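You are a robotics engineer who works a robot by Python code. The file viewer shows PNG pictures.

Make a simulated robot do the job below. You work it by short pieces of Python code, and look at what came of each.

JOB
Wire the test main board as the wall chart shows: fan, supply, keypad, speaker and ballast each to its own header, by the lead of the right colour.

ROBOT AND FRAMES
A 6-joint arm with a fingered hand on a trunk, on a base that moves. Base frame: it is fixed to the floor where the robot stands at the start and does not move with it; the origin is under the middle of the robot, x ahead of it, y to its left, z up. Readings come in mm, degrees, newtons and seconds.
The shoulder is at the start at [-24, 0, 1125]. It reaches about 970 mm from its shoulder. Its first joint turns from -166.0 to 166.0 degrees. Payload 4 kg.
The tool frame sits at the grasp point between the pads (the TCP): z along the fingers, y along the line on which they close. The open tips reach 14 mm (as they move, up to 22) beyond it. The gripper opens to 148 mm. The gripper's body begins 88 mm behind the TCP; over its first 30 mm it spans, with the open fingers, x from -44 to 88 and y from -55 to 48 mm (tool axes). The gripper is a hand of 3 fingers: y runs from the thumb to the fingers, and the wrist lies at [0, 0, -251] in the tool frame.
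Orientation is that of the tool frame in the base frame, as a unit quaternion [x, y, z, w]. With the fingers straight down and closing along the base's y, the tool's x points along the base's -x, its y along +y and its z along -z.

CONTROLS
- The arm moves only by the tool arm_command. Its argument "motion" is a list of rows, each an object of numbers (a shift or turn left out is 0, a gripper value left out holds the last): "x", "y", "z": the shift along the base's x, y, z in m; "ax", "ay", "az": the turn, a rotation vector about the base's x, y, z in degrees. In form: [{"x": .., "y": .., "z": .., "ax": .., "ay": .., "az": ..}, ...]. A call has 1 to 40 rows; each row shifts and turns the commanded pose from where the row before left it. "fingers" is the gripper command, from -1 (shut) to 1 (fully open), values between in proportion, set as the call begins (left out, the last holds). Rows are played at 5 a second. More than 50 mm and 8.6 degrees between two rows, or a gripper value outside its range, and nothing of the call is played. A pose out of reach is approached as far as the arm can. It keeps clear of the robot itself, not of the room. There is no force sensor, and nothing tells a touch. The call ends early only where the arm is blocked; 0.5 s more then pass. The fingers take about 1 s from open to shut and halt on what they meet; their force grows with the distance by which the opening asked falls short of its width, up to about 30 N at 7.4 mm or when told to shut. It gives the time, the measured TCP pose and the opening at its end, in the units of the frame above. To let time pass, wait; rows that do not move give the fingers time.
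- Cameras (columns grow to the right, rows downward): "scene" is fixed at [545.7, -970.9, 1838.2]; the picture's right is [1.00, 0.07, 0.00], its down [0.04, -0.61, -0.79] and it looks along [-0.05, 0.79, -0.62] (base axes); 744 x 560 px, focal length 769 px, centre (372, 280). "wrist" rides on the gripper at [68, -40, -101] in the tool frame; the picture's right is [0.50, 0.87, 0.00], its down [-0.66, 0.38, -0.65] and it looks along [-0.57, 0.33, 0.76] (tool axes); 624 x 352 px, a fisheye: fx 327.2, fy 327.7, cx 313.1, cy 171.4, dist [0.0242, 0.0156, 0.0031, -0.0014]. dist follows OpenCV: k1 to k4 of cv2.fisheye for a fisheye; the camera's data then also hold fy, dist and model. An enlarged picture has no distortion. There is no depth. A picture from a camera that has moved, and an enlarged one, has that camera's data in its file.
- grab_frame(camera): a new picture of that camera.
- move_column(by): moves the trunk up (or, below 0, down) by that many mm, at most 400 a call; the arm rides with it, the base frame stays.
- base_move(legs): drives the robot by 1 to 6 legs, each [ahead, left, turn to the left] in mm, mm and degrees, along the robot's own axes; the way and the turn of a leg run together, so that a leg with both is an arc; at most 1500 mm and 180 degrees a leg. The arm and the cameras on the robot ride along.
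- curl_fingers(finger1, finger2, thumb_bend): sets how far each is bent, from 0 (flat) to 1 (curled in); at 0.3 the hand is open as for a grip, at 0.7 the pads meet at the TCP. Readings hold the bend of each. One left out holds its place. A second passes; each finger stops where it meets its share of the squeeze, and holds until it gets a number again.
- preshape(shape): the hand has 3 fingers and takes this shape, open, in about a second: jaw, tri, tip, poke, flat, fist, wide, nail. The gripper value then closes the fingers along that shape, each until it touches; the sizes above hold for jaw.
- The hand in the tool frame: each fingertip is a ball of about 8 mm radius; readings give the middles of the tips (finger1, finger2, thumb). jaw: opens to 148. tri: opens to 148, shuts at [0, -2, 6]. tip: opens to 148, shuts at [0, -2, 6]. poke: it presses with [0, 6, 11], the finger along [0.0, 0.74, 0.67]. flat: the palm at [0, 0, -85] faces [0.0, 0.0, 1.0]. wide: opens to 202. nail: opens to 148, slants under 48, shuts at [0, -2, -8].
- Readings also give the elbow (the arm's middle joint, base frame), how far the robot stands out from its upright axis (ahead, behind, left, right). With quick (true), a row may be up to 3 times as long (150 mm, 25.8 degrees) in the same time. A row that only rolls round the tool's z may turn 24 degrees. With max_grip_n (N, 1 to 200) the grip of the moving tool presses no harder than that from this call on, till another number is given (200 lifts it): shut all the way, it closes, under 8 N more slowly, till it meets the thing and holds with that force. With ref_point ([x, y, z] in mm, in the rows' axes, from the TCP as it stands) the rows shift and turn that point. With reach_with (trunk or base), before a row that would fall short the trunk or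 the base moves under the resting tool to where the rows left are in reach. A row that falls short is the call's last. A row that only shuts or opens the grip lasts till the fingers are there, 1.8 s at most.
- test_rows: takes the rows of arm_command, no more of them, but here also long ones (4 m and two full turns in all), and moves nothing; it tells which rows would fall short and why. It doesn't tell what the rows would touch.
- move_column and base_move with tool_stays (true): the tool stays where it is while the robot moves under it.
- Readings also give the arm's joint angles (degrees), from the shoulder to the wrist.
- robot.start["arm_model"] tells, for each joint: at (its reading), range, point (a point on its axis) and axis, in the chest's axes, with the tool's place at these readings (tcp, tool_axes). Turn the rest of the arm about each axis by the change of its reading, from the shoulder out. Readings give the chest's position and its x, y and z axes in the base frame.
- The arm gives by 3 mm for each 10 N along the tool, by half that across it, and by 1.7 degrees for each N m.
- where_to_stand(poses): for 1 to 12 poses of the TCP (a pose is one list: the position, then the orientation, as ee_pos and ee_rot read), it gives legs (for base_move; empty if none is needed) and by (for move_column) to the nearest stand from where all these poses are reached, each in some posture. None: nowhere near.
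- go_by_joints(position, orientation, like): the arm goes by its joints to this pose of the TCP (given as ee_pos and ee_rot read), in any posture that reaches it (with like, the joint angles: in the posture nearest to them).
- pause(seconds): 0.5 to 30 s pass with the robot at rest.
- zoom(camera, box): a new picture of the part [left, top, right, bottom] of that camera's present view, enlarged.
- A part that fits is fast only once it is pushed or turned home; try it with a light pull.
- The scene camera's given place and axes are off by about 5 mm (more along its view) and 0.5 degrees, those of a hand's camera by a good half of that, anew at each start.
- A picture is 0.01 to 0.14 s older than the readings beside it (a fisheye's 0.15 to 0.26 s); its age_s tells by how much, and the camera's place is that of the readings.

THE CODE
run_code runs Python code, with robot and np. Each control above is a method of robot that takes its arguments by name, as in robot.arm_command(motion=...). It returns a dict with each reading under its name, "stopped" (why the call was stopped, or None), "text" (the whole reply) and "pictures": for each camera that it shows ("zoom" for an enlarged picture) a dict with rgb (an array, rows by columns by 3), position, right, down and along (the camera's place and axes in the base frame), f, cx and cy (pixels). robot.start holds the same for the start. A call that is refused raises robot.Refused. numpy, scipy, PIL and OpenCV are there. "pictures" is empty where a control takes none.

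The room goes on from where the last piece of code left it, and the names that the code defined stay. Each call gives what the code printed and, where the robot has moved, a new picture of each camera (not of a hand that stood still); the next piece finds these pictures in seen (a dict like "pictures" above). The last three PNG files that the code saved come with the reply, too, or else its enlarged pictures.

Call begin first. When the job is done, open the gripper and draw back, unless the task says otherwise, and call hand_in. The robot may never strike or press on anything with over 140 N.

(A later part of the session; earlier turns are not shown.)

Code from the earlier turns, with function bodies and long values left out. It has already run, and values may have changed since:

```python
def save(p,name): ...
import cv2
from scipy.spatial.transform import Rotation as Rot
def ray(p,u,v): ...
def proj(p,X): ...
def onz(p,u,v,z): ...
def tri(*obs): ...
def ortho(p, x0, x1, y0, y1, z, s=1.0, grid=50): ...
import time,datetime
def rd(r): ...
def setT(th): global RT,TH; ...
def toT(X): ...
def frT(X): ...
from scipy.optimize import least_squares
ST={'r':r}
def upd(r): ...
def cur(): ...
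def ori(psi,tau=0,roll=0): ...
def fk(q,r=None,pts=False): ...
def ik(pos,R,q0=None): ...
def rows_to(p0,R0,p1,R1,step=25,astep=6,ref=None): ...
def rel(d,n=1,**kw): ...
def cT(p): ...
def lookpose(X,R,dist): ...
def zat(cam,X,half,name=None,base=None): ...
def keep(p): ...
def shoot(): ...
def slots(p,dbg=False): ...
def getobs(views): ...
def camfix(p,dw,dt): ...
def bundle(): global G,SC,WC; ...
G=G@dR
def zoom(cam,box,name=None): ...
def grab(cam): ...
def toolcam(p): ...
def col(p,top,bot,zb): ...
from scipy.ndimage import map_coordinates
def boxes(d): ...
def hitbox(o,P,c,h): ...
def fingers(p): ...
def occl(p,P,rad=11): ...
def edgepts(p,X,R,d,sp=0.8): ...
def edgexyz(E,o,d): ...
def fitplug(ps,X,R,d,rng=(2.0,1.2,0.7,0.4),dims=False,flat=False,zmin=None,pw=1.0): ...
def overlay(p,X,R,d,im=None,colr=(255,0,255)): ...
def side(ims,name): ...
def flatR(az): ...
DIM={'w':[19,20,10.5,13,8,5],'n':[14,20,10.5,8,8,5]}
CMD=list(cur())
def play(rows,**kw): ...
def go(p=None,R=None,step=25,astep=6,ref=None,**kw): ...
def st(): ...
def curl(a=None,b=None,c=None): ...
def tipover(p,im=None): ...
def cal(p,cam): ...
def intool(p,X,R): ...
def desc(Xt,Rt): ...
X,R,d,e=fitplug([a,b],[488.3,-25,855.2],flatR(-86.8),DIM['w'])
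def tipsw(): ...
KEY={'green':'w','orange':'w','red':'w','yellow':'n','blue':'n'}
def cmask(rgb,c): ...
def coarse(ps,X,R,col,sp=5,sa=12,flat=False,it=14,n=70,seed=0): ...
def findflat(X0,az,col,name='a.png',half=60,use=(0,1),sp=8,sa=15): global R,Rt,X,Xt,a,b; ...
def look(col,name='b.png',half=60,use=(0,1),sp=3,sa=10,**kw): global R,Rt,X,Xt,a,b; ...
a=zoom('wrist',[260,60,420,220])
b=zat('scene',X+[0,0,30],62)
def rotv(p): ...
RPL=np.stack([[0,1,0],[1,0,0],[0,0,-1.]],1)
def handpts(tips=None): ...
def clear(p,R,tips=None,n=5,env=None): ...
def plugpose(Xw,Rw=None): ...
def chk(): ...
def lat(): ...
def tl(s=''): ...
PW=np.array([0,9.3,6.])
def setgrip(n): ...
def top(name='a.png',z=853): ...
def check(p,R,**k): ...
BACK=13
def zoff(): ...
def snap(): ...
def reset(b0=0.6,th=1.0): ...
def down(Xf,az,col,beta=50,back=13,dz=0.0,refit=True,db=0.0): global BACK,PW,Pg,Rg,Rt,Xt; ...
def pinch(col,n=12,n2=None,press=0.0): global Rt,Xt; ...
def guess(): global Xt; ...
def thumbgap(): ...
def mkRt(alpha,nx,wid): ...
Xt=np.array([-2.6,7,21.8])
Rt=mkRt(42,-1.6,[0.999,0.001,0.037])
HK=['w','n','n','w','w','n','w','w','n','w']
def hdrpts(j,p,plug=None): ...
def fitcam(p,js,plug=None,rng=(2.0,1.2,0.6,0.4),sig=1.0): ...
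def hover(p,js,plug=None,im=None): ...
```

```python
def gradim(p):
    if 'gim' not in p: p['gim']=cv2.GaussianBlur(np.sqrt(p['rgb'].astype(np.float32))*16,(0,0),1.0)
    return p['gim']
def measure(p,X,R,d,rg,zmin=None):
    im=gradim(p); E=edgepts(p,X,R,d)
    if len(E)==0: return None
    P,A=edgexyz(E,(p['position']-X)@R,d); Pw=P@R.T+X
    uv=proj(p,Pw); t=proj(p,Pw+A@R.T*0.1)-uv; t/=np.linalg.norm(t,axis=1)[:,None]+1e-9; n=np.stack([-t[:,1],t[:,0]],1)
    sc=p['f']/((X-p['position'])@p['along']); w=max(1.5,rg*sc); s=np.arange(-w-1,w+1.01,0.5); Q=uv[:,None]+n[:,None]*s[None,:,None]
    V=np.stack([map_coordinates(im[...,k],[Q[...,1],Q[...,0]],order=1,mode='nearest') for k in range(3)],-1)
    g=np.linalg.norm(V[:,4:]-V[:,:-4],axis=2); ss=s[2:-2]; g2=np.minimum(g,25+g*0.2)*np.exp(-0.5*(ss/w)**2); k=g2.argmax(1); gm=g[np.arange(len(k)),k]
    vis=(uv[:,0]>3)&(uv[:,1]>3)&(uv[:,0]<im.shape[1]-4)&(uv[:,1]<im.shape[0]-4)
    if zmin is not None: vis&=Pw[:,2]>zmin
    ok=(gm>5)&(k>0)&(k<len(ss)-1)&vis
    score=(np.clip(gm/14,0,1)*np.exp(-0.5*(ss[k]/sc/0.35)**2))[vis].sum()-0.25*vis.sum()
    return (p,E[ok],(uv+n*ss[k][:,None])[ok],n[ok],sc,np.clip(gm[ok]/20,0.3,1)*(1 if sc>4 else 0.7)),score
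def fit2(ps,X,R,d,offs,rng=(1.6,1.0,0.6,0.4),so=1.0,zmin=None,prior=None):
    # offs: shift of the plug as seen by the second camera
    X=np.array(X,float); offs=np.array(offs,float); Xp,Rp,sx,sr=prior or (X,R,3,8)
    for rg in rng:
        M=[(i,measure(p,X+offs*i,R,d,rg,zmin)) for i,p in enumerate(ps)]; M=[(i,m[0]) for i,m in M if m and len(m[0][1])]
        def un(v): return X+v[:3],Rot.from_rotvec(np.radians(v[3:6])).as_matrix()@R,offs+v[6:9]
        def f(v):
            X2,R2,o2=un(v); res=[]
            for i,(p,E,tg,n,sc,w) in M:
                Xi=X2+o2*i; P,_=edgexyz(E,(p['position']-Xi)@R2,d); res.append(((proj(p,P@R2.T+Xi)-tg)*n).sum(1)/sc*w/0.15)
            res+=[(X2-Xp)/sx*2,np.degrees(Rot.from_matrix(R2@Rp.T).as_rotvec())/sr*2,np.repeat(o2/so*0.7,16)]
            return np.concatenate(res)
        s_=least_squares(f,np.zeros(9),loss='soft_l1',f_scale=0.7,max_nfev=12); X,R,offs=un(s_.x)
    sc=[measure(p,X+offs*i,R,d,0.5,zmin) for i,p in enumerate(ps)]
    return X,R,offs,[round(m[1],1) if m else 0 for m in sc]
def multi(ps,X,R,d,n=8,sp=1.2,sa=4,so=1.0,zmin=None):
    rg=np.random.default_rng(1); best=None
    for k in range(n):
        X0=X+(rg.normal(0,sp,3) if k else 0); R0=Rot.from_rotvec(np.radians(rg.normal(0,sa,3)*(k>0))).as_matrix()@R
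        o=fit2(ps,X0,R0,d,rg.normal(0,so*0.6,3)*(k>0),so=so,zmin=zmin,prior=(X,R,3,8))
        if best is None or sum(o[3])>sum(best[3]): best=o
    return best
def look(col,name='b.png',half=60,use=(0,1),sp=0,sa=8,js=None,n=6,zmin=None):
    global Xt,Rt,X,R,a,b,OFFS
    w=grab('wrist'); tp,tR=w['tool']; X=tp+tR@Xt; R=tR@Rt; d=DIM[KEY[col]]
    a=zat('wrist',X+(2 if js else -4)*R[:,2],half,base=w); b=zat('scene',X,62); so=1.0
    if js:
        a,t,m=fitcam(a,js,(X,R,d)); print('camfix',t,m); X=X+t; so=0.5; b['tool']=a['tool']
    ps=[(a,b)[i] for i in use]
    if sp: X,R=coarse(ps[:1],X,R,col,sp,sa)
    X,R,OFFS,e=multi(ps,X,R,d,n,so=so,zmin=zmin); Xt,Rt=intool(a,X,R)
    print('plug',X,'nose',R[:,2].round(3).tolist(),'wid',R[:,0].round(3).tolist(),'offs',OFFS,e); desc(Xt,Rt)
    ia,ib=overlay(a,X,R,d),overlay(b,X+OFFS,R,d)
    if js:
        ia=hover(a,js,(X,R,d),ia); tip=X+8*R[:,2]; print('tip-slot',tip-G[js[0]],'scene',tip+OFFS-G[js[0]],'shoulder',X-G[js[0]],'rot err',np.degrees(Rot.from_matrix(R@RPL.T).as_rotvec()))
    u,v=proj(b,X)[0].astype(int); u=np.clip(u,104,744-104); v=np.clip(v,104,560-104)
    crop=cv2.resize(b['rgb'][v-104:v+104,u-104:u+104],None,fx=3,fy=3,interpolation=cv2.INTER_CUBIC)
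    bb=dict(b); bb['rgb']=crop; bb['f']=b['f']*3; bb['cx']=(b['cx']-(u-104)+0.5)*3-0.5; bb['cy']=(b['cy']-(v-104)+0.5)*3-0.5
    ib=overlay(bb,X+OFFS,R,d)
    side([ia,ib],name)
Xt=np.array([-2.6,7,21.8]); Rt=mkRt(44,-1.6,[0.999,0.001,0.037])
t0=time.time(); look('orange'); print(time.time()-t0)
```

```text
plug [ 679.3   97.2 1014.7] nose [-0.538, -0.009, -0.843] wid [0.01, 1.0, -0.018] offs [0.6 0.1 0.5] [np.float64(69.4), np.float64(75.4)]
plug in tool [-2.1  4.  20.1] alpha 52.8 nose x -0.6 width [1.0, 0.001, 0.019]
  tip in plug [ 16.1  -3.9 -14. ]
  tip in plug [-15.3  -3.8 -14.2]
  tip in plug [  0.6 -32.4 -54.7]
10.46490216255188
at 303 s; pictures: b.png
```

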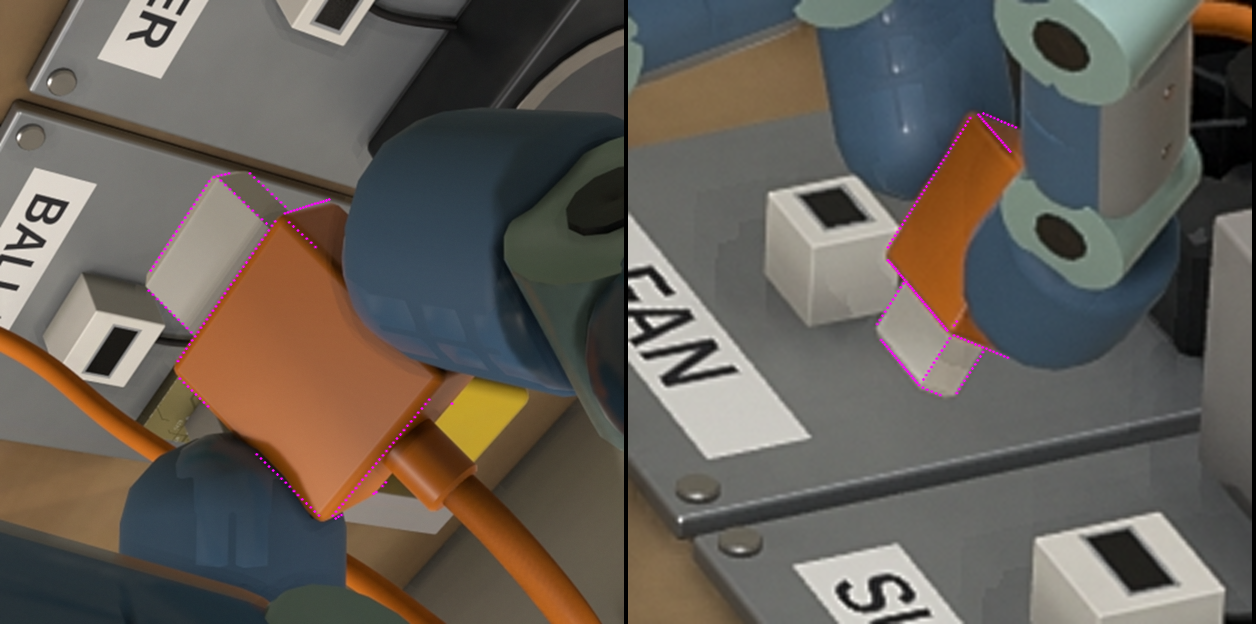

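```python
setgrip(18); upd(robot.pause(seconds=1)); tl()
look('orange',n=3)
for j in (9,7,4):
    p,Rh=plugpose(G[j]); check(p,Rh,n=6)
```

```text
1030.0 [-1.4 -0.3 -0.9] [[14.2, 12.8, 8.8], [-17.2, 13.0, 8.2], [0.6, 29.0, -37.2]] zw [1027.8 1028.5] lat [-4.0, -2.7]
plug [ 679.2   97.2 1014.8] nose [-0.543, -0.004, -0.84] wid [0.003, 1.0, -0.007] offs [0.6 0.  0.5] [np.float64(70.6), np.float64(75.1)]
plug in tool [-2.   3.9 20. ] alpha 53.2 nose x -0.3 width [1.0, -0.002, 0.006]
  tip in plug [ 16.1  -3.7 -13.9]
  tip in plug [-15.3  -3.9 -14.3]
  tip in plug [  2.2 -30.7 -54.4]
ik [ 10.7  11.    0.  104.6 -78.6 -10.7  74.1] True [('f2.0', 'sballast', 5.7), ('f1.0', 'sballast', 5.7), ('f3.2', 'bring', 9.7), ('f3.2', 'table', 13.9), ('f3.2', 'rring', 14.7), ('f3.1', 'bring', 17.1)]
ik [-14.   11.7   0.  103.8  81.7 -12.4 -76. ] True [('f3.2', 'hdrs', 3.4), ('f2.0', 'skeypad', 5.7), ('f1.0', 'skeypad', 5.7), ('palm3', 'hdrs', 9.5), ('f3.2', 'pcb', 10.5), ('cam', 'hdrs', 13.1)]
ik [ -6.1  -4.8   0.  126.3  30.9  -9.7 -28.2] True [('f3.2', 'usb', -1.6), ('f1.0', 'hdrs', 4.5), ('f2.0', 'hdrs', 5.5), ('f3.1', 'usb', 5.8), ('f3.2', 'pcb', 11.4), ('f3.1', 'pcb', 18.7)]
at 305 s; pictures: scene, wrist, b.png
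```

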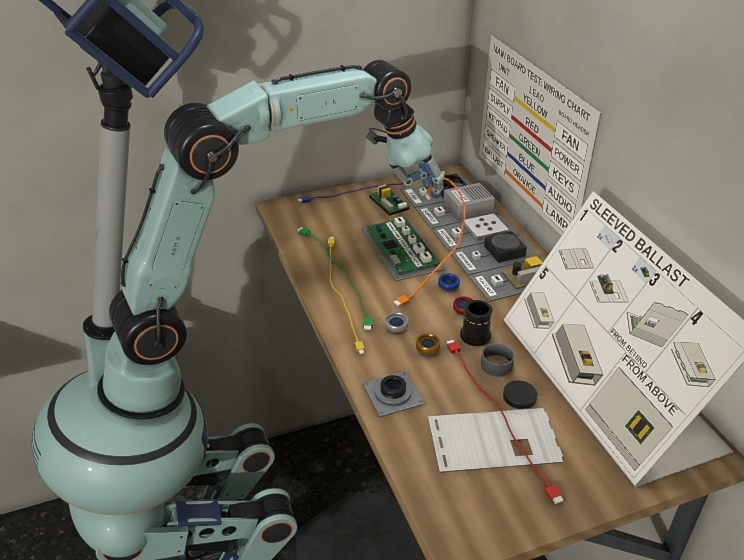

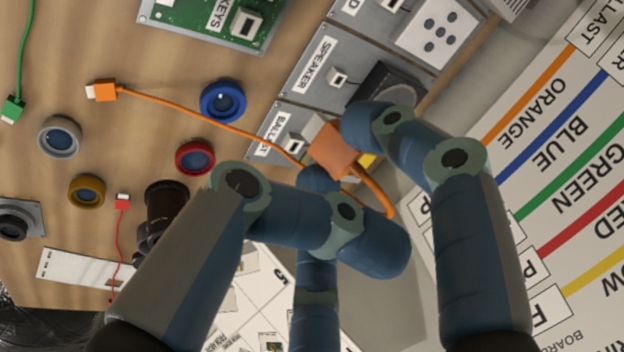

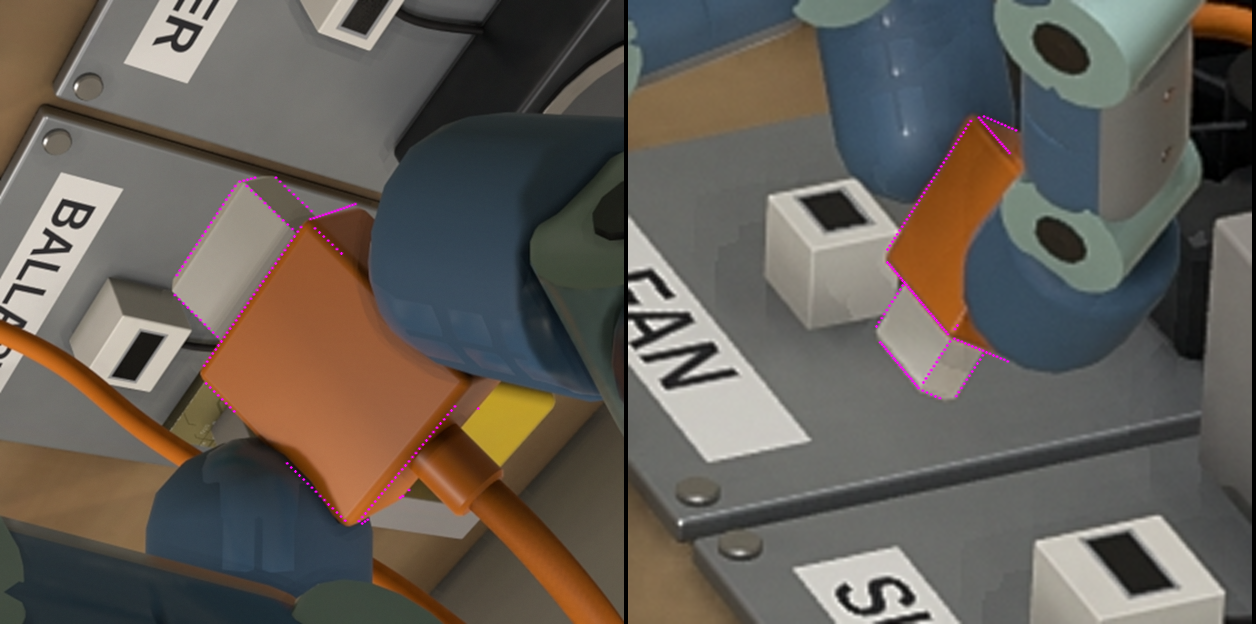

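```python
Rh=ori(180,-35)
def tipt(): return Xt+8*Rt[:,2]
p=G[9]+[14,0,-4]-Rh@tipt(); check(p,Rh,n=6)
go([770,0,990],ori(180,-30),ref=tipt(),step=15); tl()
go(G[9]+[14,0,25],Rh,ref=tipt(),step=12); tl(); st()
look('orange',js=[9],half=70,n=4)
```

```text
ik [  9.2  17.4   0.   82.3  13.2  32.7 -17.5] True [('f1.0', 'ballast', 3.6), ('f2.0', 'ballast', 3.8), ('f1.0', 'sballast', 11.2), ('f2.0', 'sballast', 11.3), ('f1.1', 'ballast', 13.8), ('f2.1', 'ballast', 14.6)]
 1012.2 [ 0.1 -1.1 -2.6] [[14.2, 12.8, 8.8], [-18.7, 12.2, 8.5], [0.4, 27.5, -38.2]] zw [1008.9 1009. ] lat [-4.0, -1.2]
 915.0 [ 0.2 -0.6 -0.3] [[14.2, 12.8, 8.8], [-17.4, 13.2, 8.0], [0.2, 28.8, -37.4]] zw [914.3 915.5] lat [-4.0, -2.7]
t 309.6 p [784.8 -31.8 914.3] -cmd [ 0.2 -0.6 -0.3] [-0.5 -0.1  0. ] q [9.3, 16.2, 0.0, 79.5, 11.6, 36.4, -16.0] tips [[14.2, 12.8, 8.8], [-17.4, 13.2, 8.0], [0.2, 28.8, -37.4]] [0.63, 0.62, 1.0]
camfix [0.4 0.1 0.6] 135
plug [800.3 -34.  900.2] nose [-0.313, -0.01, -0.95] wid [0.009, 1.0, -0.013] offs [ 0.1 -0.1 -0. ] [np.float64(60.3), np.float64(55.5)]
plug in tool [-2.6  4.1 20.8] alpha 53.3 nose x -0.3 width [1.0, 0.003, 0.013]
  tip in plug [ 16.7  -4.6 -14.3]
  tip in plug [-14.9  -4.6 -14.9]
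  tip in plug [  2.1 -31.9 -54.6]
tip-slot [14.9 -0.9 24.8] scene [15.1 -1.  24.8] shoulder [17.5 -0.8 32.4] rot err [-0.7 18.2 -0.7]
at 310 s; pictures: scene, wrist, b.png
```

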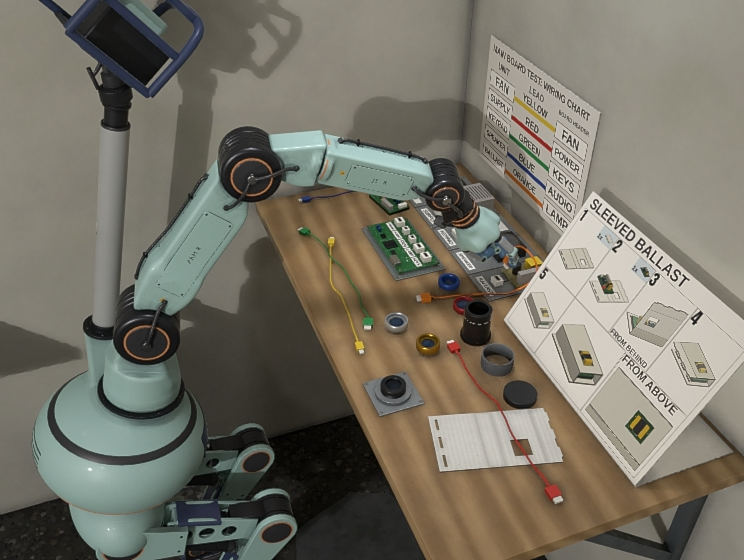

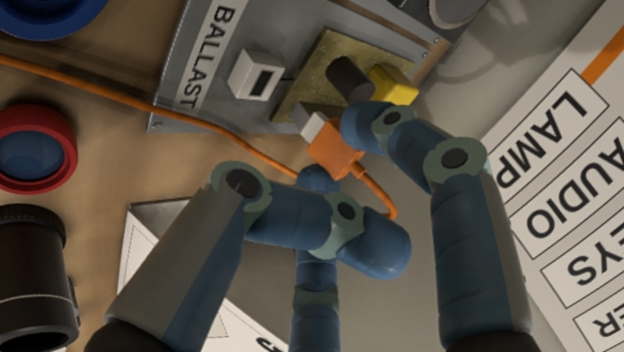

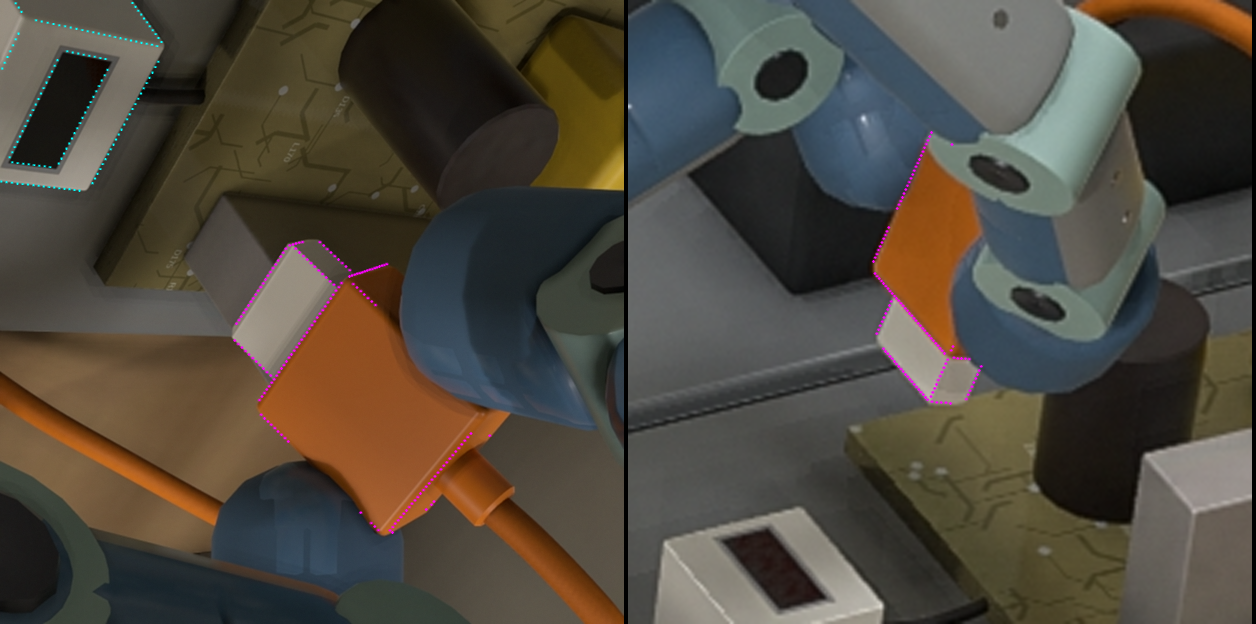

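```python
rel([-0.5,0.9,-20],4); rel([0,0,-8.5],4); tl()
rel([-5,0,0],4); tl(); rel([-4,0,0],4); tl()
Rt=Rot.from_euler('x',-15,degrees=True).as_matrix()@Rt; guess()
BACK=14.5; guess(); Xt=Xt+Rt@[-1,1,0]
look('orange',js=[9],half=70,n=6,zmin=868)
```

```text
886.5 [-0.  -0.2 -1.9] [[14.2, 12.8, 8.8], [-17.4, 13.2, 8.0], [-0.3, 28.9, -37.8]] zw [884.2 885.3] lat [-4.0, -2.7]
 886.5 [ 0.1  1.1 -2.9] [[14.2, 12.8, 8.8], [-17.4, 13.2, 8.0], [-0.5, 28.0, -37.6]] zw [883.2 884.3] lat [-4.0, -2.7]
 886.5 [-1.3 -0.7 -1.3] [[14.2, 12.8, 8.8], [-17.4, 13.2, 8.0], [-0.5, 28.0, -37.6]] zw [884.8 885.9] lat [-4.0, -2.7]
camfix [ 1.4 -0.6  0.7] 172
plug [795.6 -33.6 872. ] nose [-0.016, -0.011, -1.0] wid [-0.015, 1.0, -0.011] offs [-0.3  0.1 -0. ] [np.float64(46.7), np.float64(25.6)]
plug in tool [-2.3  7.6 22.4] alpha 35.9 nose x -0.4 width [1.0, -0.016, -0.003]
  tip in plug [ 16.5  -3.6 -14.2]
  tip in plug [-15.1  -4.2 -14.8]
  tip in plug [  1.7 -18.7 -60.6]
tip-slot [12.7 -0.5 -3.9] scene [12.4 -0.4 -3.9] shoulder [12.8 -0.4  4.1] rot err [-0.6  0.9  0.8]
at 314 s; pictures: scene, wrist, b.png
```

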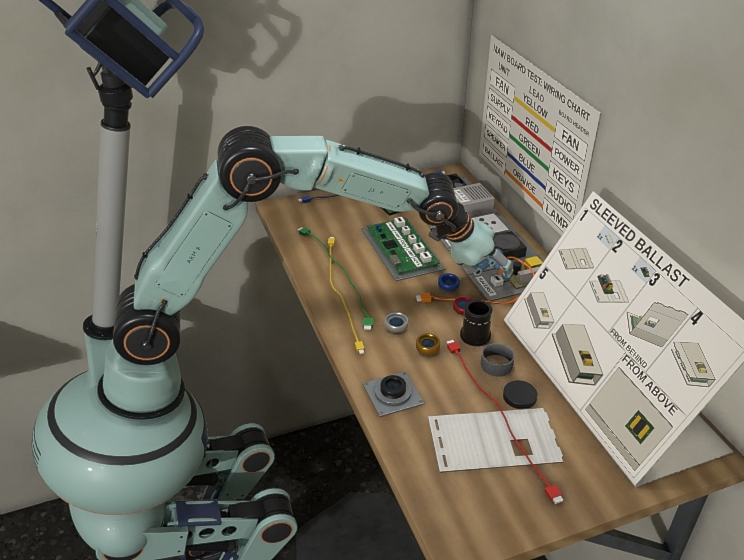

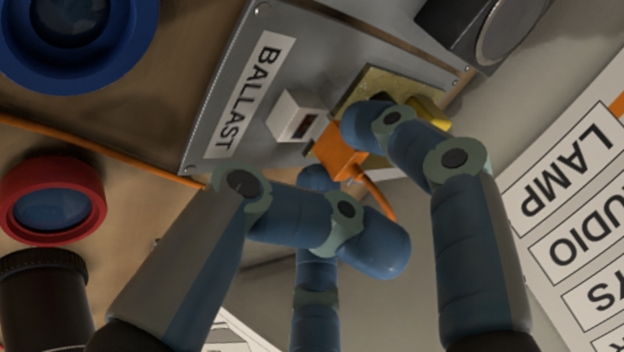

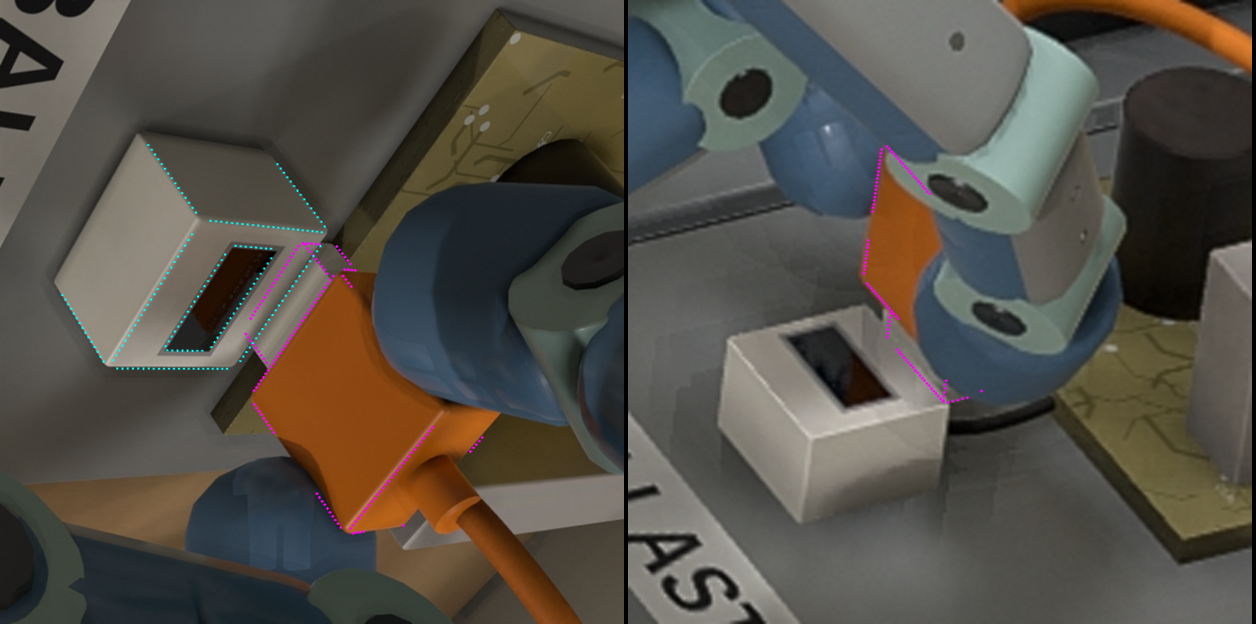

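```python
rel([1,0,0],1); rel([0,0,7],2); rel([-13,0.4,0],3); tl()
look('orange',js=[9],half=55,n=4)
```

```text
893.5 [-0.6  1.8 -1.1] [[14.2, 12.8, 8.8], [-17.4, 13.2, 8.0], [-0.2, 29.4, -38.1]] zw [892.  893.1] lat [-4.0, -2.7]
camfix [ 0.6  0.2 -1. ] 86
plug [781.3 -31.7 876.9] nose [-0.145, -0.04, -0.989] wid [-0.001, 0.999, -0.041] offs [0.2 0.3 1. ] [np.float64(55.5), np.float64(29.6)]
plug in tool [-2.8  5.7 21.9] alpha 43.4 nose x -2.1 width [0.999, -0.022, 0.029]
  tip in plug [ 16.5  -3.8 -15. ]
  tip in plug [-15.1  -4.  -14.7]
  tip in plug [  0.4 -23.9 -59.9]
tip-slot [-2.7  1.2  1.2] scene [-2.5  1.5  2.2] shoulder [-1.5  1.5  9.1] rot err [-2.3  8.3 -0.1]
at 316 s; pictures: scene, wrist, b.png
```

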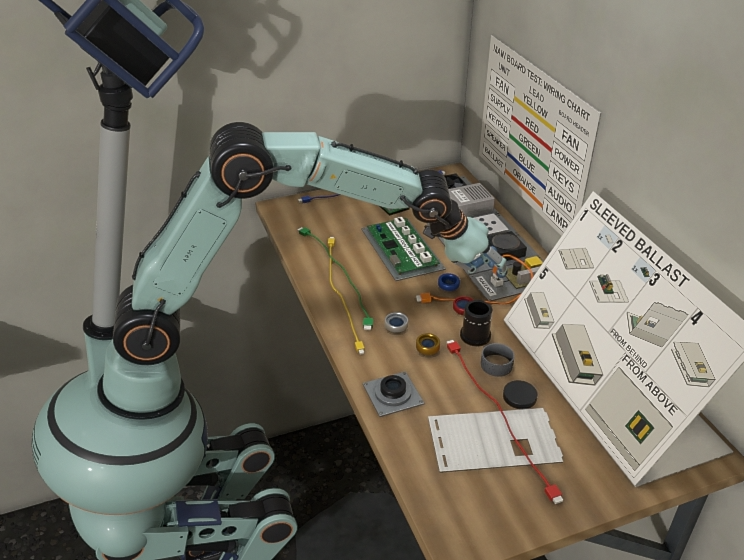

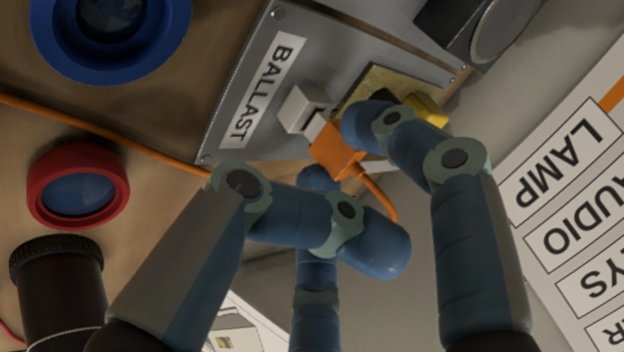

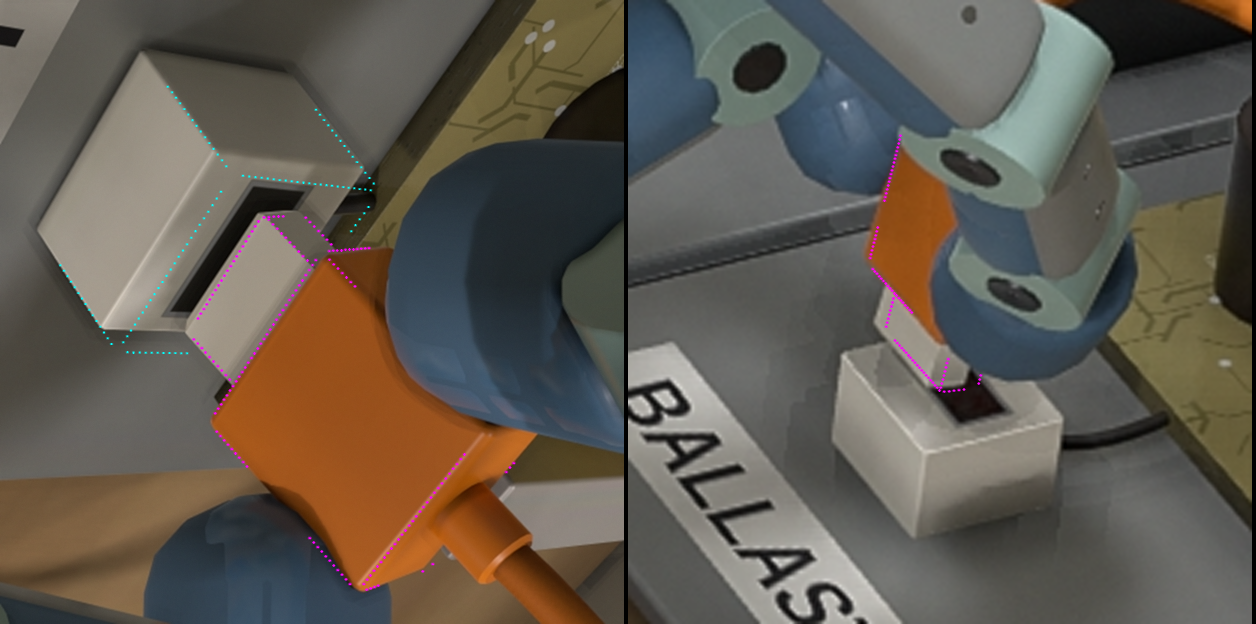

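```python
def fitcam1(p,P,A,t,rng,sig):
    im=gradim(p); q=dict(p); q['position']=p['position']+t; t0=t.copy()
    for rg in list(rng)+[0.5]:
        uv=proj(q,P); tt=proj(q,P+A*0.1)-uv; tt/=np.linalg.norm(tt,axis=1)[:,None]; n=np.stack([-tt[:,1],tt[:,0]],1)
        sc=q['f']/((P.mean(0)-q['position'])@q['along']); w=max(2,rg*sc); s=np.arange(-w-1,w+1.01,0.5); Q=uv[:,None]+n[:,None]*s[None,:,None]
        V=np.stack([map_coordinates(im[...,k],[Q[...,1],Q[...,0]],order=1,mode='nearest') for k in range(3)],-1)
        g=np.linalg.norm(V[:,4:]-V[:,:-4],axis=2); ss=s[2:-2]; k=(g*np.exp(-0.5*(ss/w)**2)).argmax(1); gm=g[np.arange(len(k)),k]
        ok=(gm>6)&(k>0)&(k<len(ss)-1)&(uv[:,0]>3)&(uv[:,1]>3)&(uv[:,0]<im.shape[1]-4)&(uv[:,1]<im.shape[0]-4); tg=uv+n*ss[k][:,None]
        if ok.sum()<10: return t,0
        score=(np.clip(gm/25,0,1)*np.exp(-0.5*(ss[k]/sc/0.25)**2))[ok].sum()
        def f(v): return np.r_[((proj(p,P[ok]-v)-tg[ok])*n[ok]).sum(1)/sc/0.2,np.repeat(v/sig*0.7,9)]
        t=least_squares(f,t,loss='soft_l1',f_scale=0.7,max_nfev=10).x; q['position']=p['position']+t
    return t,score
def fitcam(p,js,plug=None,sig=1.2):
    PA=[hdrpts(j,p,plug) for j in js]; P=np.vstack([x[0].reshape(-1,3) for x in PA]); A=np.vstack([x[1].reshape(-1,3) for x in PA])
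    if len(P)<10: return p,np.zeros(3),0
    res=[fitcam1(p,P,A,i*p['right']+j*p['down'],(0.9,0.5),sig) for i in(-2.4,-1.2,0,1.2,2.4) for j in(-2.4,-1.2,0,1.2,2.4)]
    t,s=max(res,key=lambda r:r[1]); q=dict(p); q['position']=p['position']+t; q['tool']=(p['tool'][0]+t,p['tool'][1]); return q,t,round(s,1)
setgrip(30); upd(robot.pause(seconds=1)); tl()
Rt=Rot.from_euler('x',3,degrees=True).as_matrix()@Rt
look('orange',js=[9],half=55,n=6); print('tool-cmd',a['tool'][0]-CMD[0])
```

```text
893.5 [-0.6  1.6 -1.1] [[14.2, 12.8, 8.8], [-17.4, 13.2, 8.0], [-1.2, 29.1, -37.2]] zw [892.  893.1] lat [-4.0, -2.7]
camfix [ 1.2 -0.4  0.5] 77.5
plug [781.  -31.9 878.7] nose [-0.203, -0.015, -0.979] wid [0.005, 1.0, -0.016] offs [-0.4  0.3  0. ] [np.float64(61.2), np.float64(48.1)]
plug in tool [-2.3  5.  21.1] alpha 46.7 nose x -0.6 width [1.0, -0.003, 0.012]
  tip in plug [ 16.3  -3.7 -14.3]
  tip in plug [-15.3  -3.8 -14.8]
  tip in plug [  0.3 -25.9 -57.5]
tip-slot [-3.4  1.2  3. ] scene [-3.8  1.5  3.1] shoulder [-1.8  1.3 10.9] rot err [-0.9 11.7 -0.4]
tool-cmd [1.7 0.3 0.1]
at 318 s; pictures: scene, wrist, b.png
```

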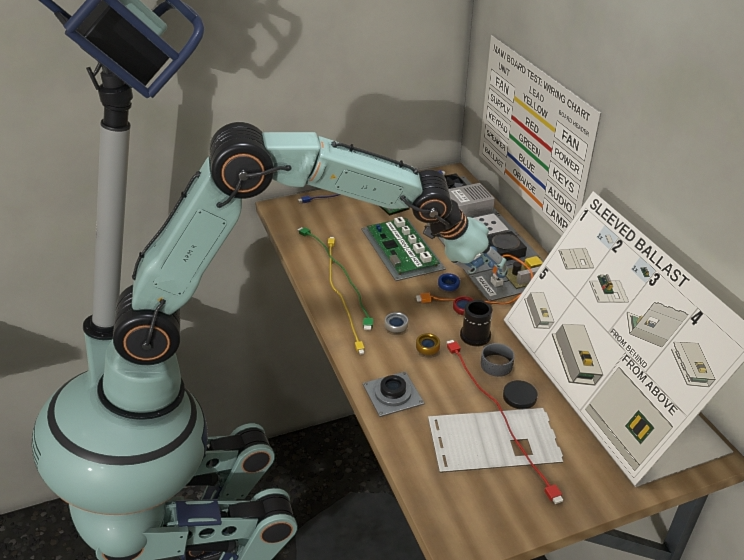

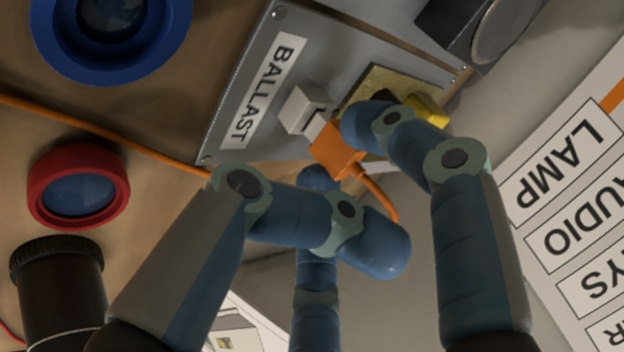

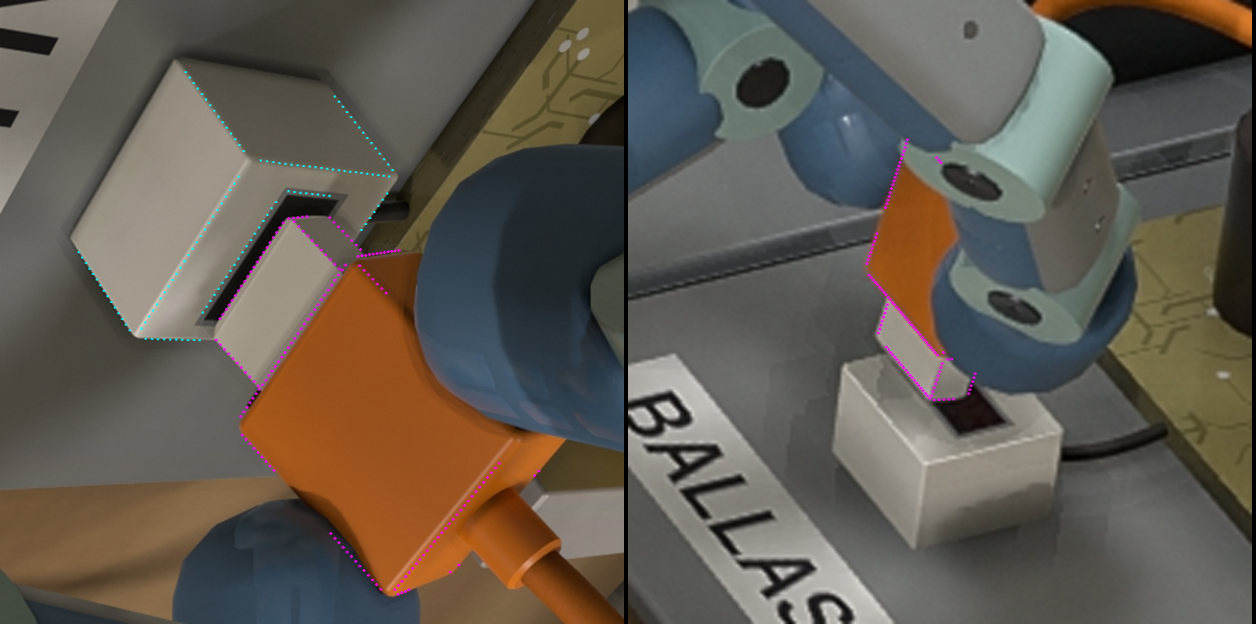

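```python
def move_tip(d,rot=(0,0,0),step=2,astep=2):
    ref=tipt(); Rn=Rot.from_rotvec(np.radians(rot)).as_matrix()@CMD[1]
    go(CMD[0]+CMD[1]@ref+np.array(d,float),Rn,ref=ref,step=step,astep=astep)
def err(j):
    tip=X+8*R[:,2]+OFFS*0.5; return tip-G[j],np.degrees(Rot.from_matrix(R@RPL.T).as_rotvec())
e,ro=err(9); move_tip([-e[0],-e[1],-1],[-ro[0],-8,-ro[2]]); st()
look('orange',js=[9],half=55,n=4)
```

```text
t 319.2 p [763.4 -32.7 889.3] -cmd [-0.4 -1.1 -0.5] [-0.1 -0.4  0. ] q [10.6, 11.5, 0.0, 95.3, 31.5, 19.3, -36.1] tips [[14.2, 12.8, 8.8], [-17.4, 13.2, 8.0], [0.6, 28.1, -38.0]] [0.63, 0.62, 1.0]
camfix [0.6 0.4 0.1] 82.8
plug [782.8 -34.1 877.8] nose [-0.091, 0.019, -0.996] wid [-0.004, 1.0, 0.019] offs [0.1 0.1 0.2] [np.float64(60.8), np.float64(26.8)]
plug in tool [-2.5  5.1 21.4] alpha 48.5 nose x 0.3 width [1.0, 0.007, -0.001]
  tip in plug [ 16.8  -4.4 -14. ]
  tip in plug [-14.8  -4.6 -15. ]
  tip in plug [  3.3 -29.2 -56.5]
tip-slot [-0.7 -0.7  2. ] scene [-0.6 -0.6  2.2] shoulder [-0.  -0.9 10. ] rot err [1.1 5.2 0.3]
at 319 s; pictures: scene, wrist, b.png
```

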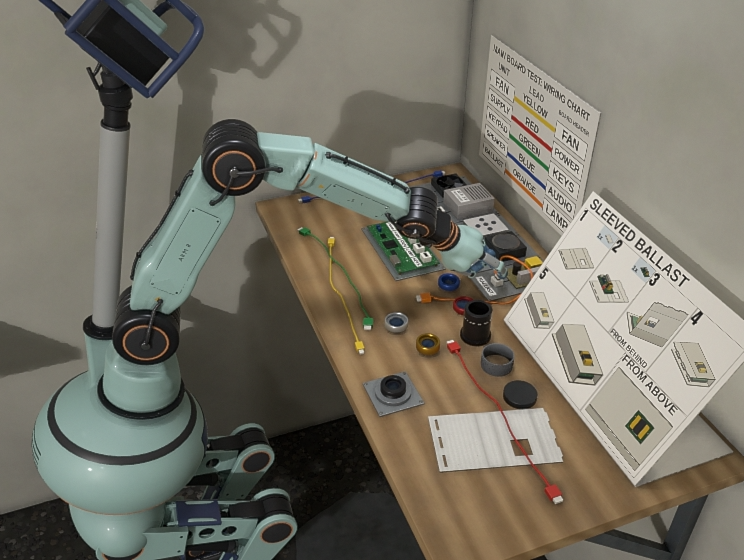

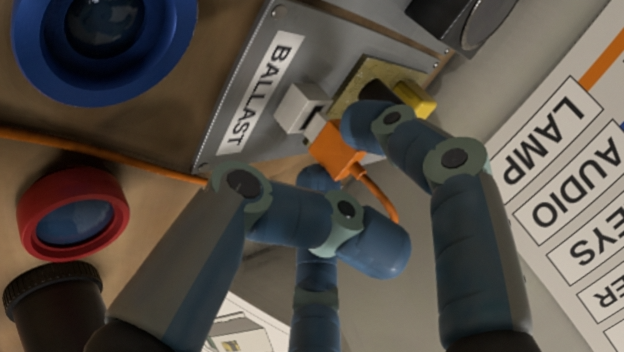

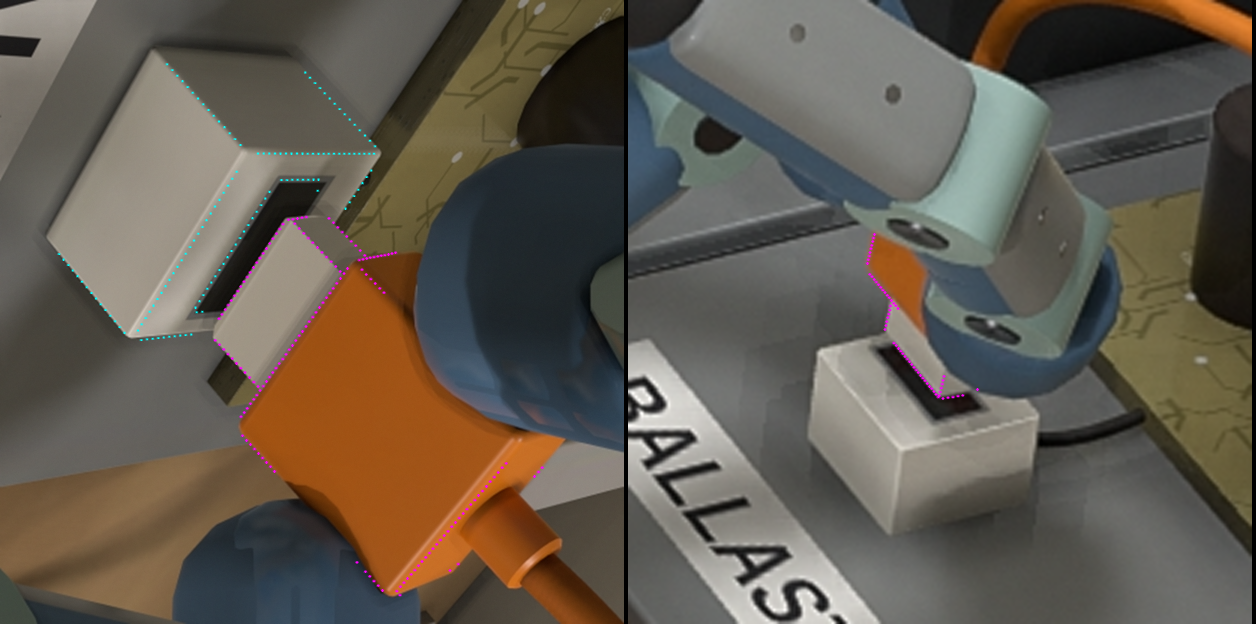

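```python
rel([0.6,0.65,-1],1); rel([-0.3,0,-3.6],4); tl()
look('orange',js=[9],half=55,n=3,zmin=868.2)
```

```text
887.2 [-0.4  0.  -0.6] [[14.2, 12.8, 8.8], [-17.4, 13.2, 8.0], [0.5, 28.5, -38.0]] zw [887.2 887.7] lat [-4.0, -2.7]
camfix [ 1.4 -0.1  0.9] 81.9
plug [784.1 -33.1 875.2] nose [0.021, -0.043, -0.999] wid [0.02, 0.999, -0.042] offs [-0.6  0.1 -0.2] [np.float64(49.9), np.float64(14.1)]
plug in tool [-2.2  6.  20.4] alpha 42.1 nose x -3.2 width [0.998, -0.018, 0.06]
  tip in plug [ 15.5  -3.1 -14.1]
  tip in plug [-16.1  -2.5 -13.2]
  tip in plug [ -1.2 -22.4 -58.6]
tip-slot [ 1.4 -0.2 -0.6] scene [ 0.8 -0.1 -0.8] shoulder [1.2 0.1 7.4] rot err [-2.4 -1.2 -1.1]
at 321 s; pictures: scene, wrist, b.png
```

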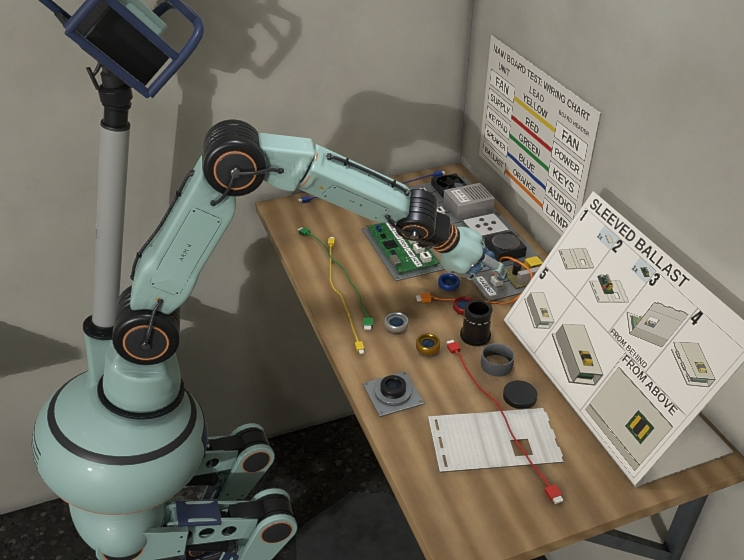

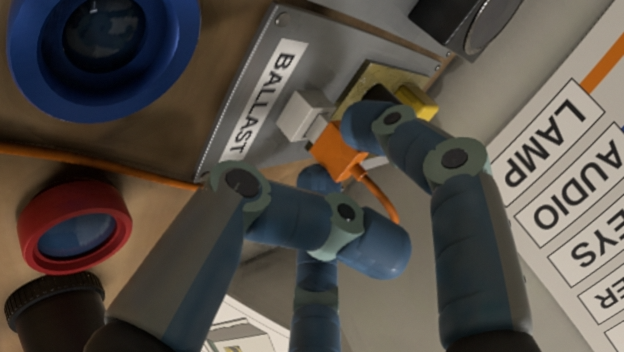

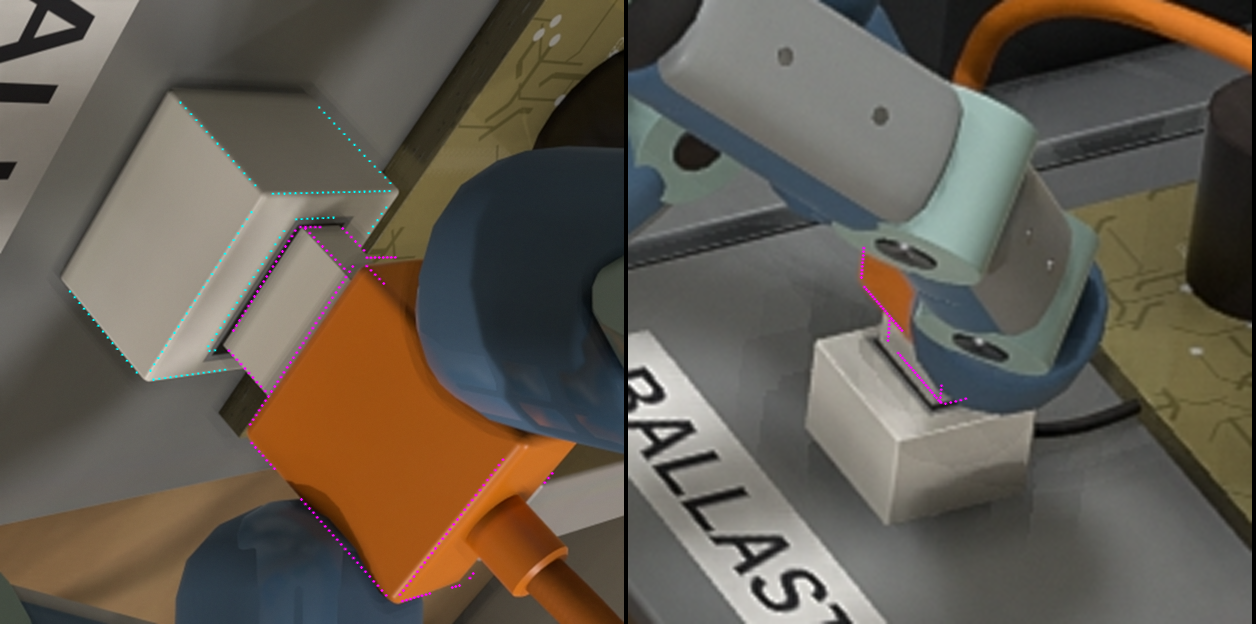

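```python
ims=[]
for k in range(3):
    rel([-0.15,0,-2.2],2); tl(); ims.append(snap())
side(ims,'a.png')
look('orange',js=[9],half=55,n=4,zmin=868.6)
```

```text
885.0 [ 0.4  0.  -1.8] [[13.4, 12.5, 7.3], [-15.8, 12.8, 8.3], [0.5, 28.5, -38.0]] zw [884.6 883.7] lat [-4.1, -3.2]
 882.8 [-0.4  1.2 -1.4] [[11.1, 14.0, 9.2], [-15.3, 13.8, 9.2], [-0.5, 27.4, -38.1]] zw [882.5 882. ] lat [-6.6, -4.3]
 880.6 [ 0.4  1.4 -0.8] [[11.3, 14.8, 9.6], [-15.3, 13.8, 9.2], [-0.5, 29.0, -37.5]] zw [881.1 880.4] lat [-7.2, -4.3]
camfix [ 0.6 -0.8  1.5] 54.6
plug [783.2 -33.2 869.7] nose [0.073, 0.015, -0.997] wid [-0.076, 0.997, 0.01] offs [-0. -0. -0.] [np.float64(18.1), np.float64(4.5)]
plug in tool [-2.5  6.6 20.1] alpha 39.0 nose x 0.1 width [0.998, -0.052, -0.044]
  tip in plug [ 13.8   0.7 -13.3]
  tip in plug [-12.7  -2.2 -13. ]
  tip in plug [  3.3 -18.7 -58.8]
tip-slot [ 0.9  0.2 -6.1] scene [ 0.9  0.2 -6.1] shoulder [0.3 0.  1.9] rot err [ 0.7 -4.2  4.4]
at 324 s; pictures: scene, wrist, a.png, b.png
```

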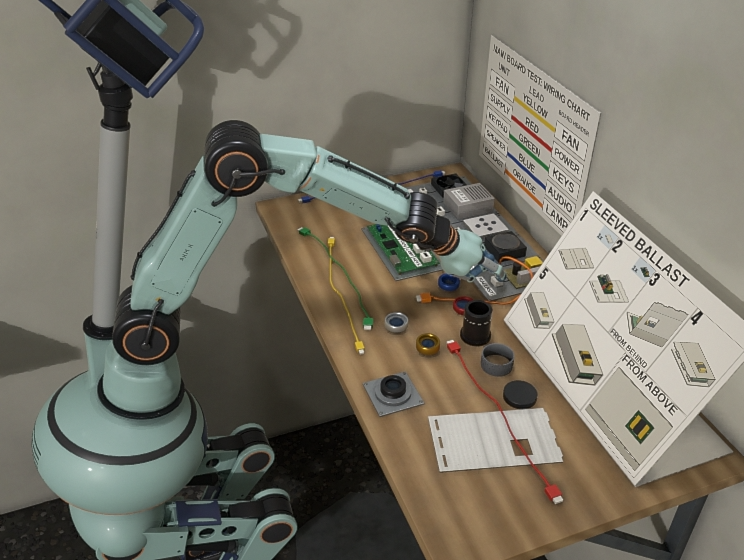

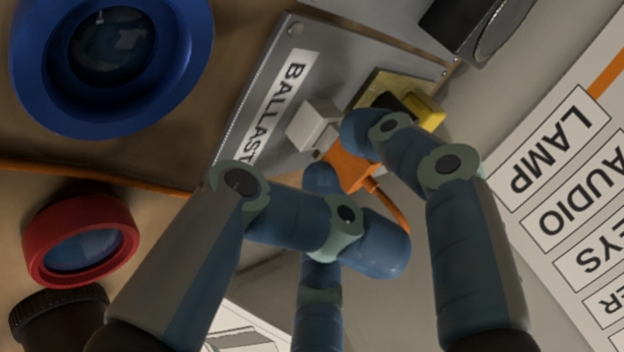

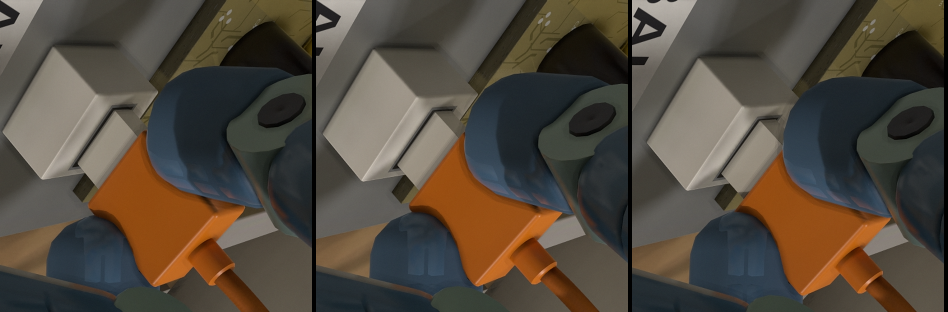

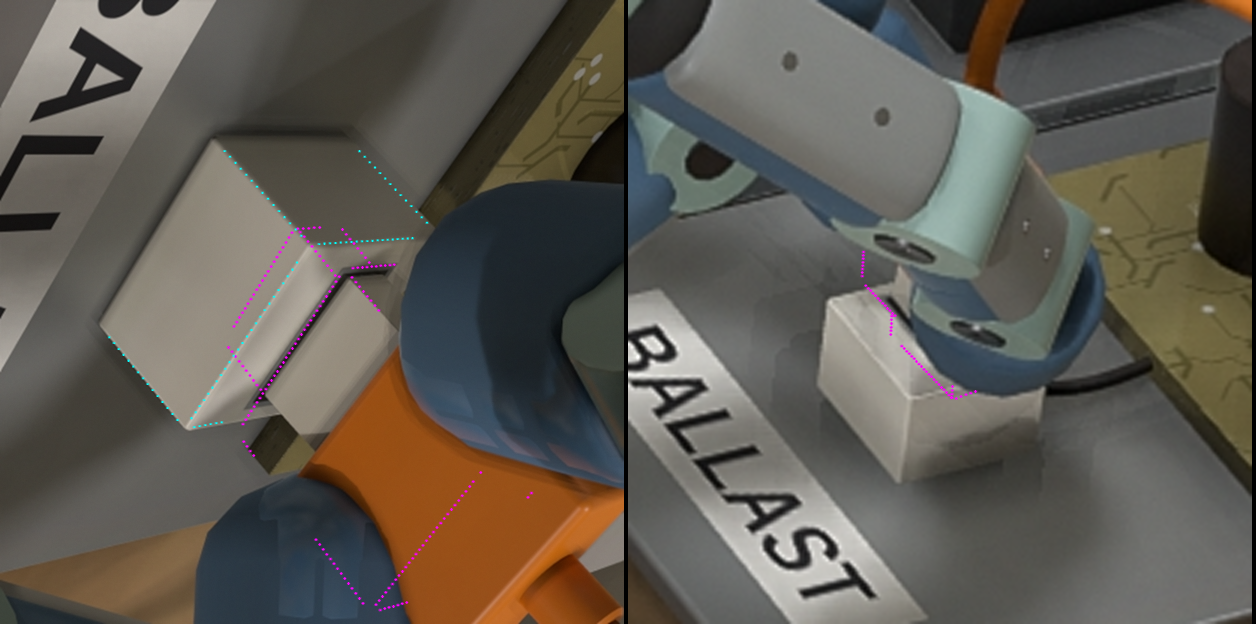

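```python
R0=Rot.from_rotvec(np.radians([0,6,0])).as_matrix()@RPL; X0=G[9]+[1,0,7]
Xt,Rt=intool(a,X0,R0)
look('orange',js=[9],half=55,n=8,zmin=868.6,use=(0,))
c=zat('wrist',G[9]+[0,0,4],30); c2=zat('scene',G[9]+[0,0,20],62); side([c['rgb'],c2['rgb']],'c.png')
```

```text
camfix [ 0.6 -0.6  1.4] 69.0
plug [786.6 -34.8 874.9] nose [-0.001, -0.022, -1.0] wid [0.087, 0.996, -0.022] offs [0. 0. 0.] [np.float64(39.5)]
plug in tool [-4.2 12.8 18.6] alpha 43.3 nose x -2.0 width [0.995, 0.046, 0.091]
  tip in plug [14.6 -6.2 -8.5]
  tip in plug [-11.9  -4.6  -7.2]
  tip in plug [ -0.8 -26.7 -52.1]
tip-slot [ 3.7 -1.7 -0.9] scene [ 3.7 -1.7 -0.9] shoulder [ 3.8 -1.6  7.1] rot err [-1.3  0.  -5. ]
at 324 s; pictures: b.png, c.png
```

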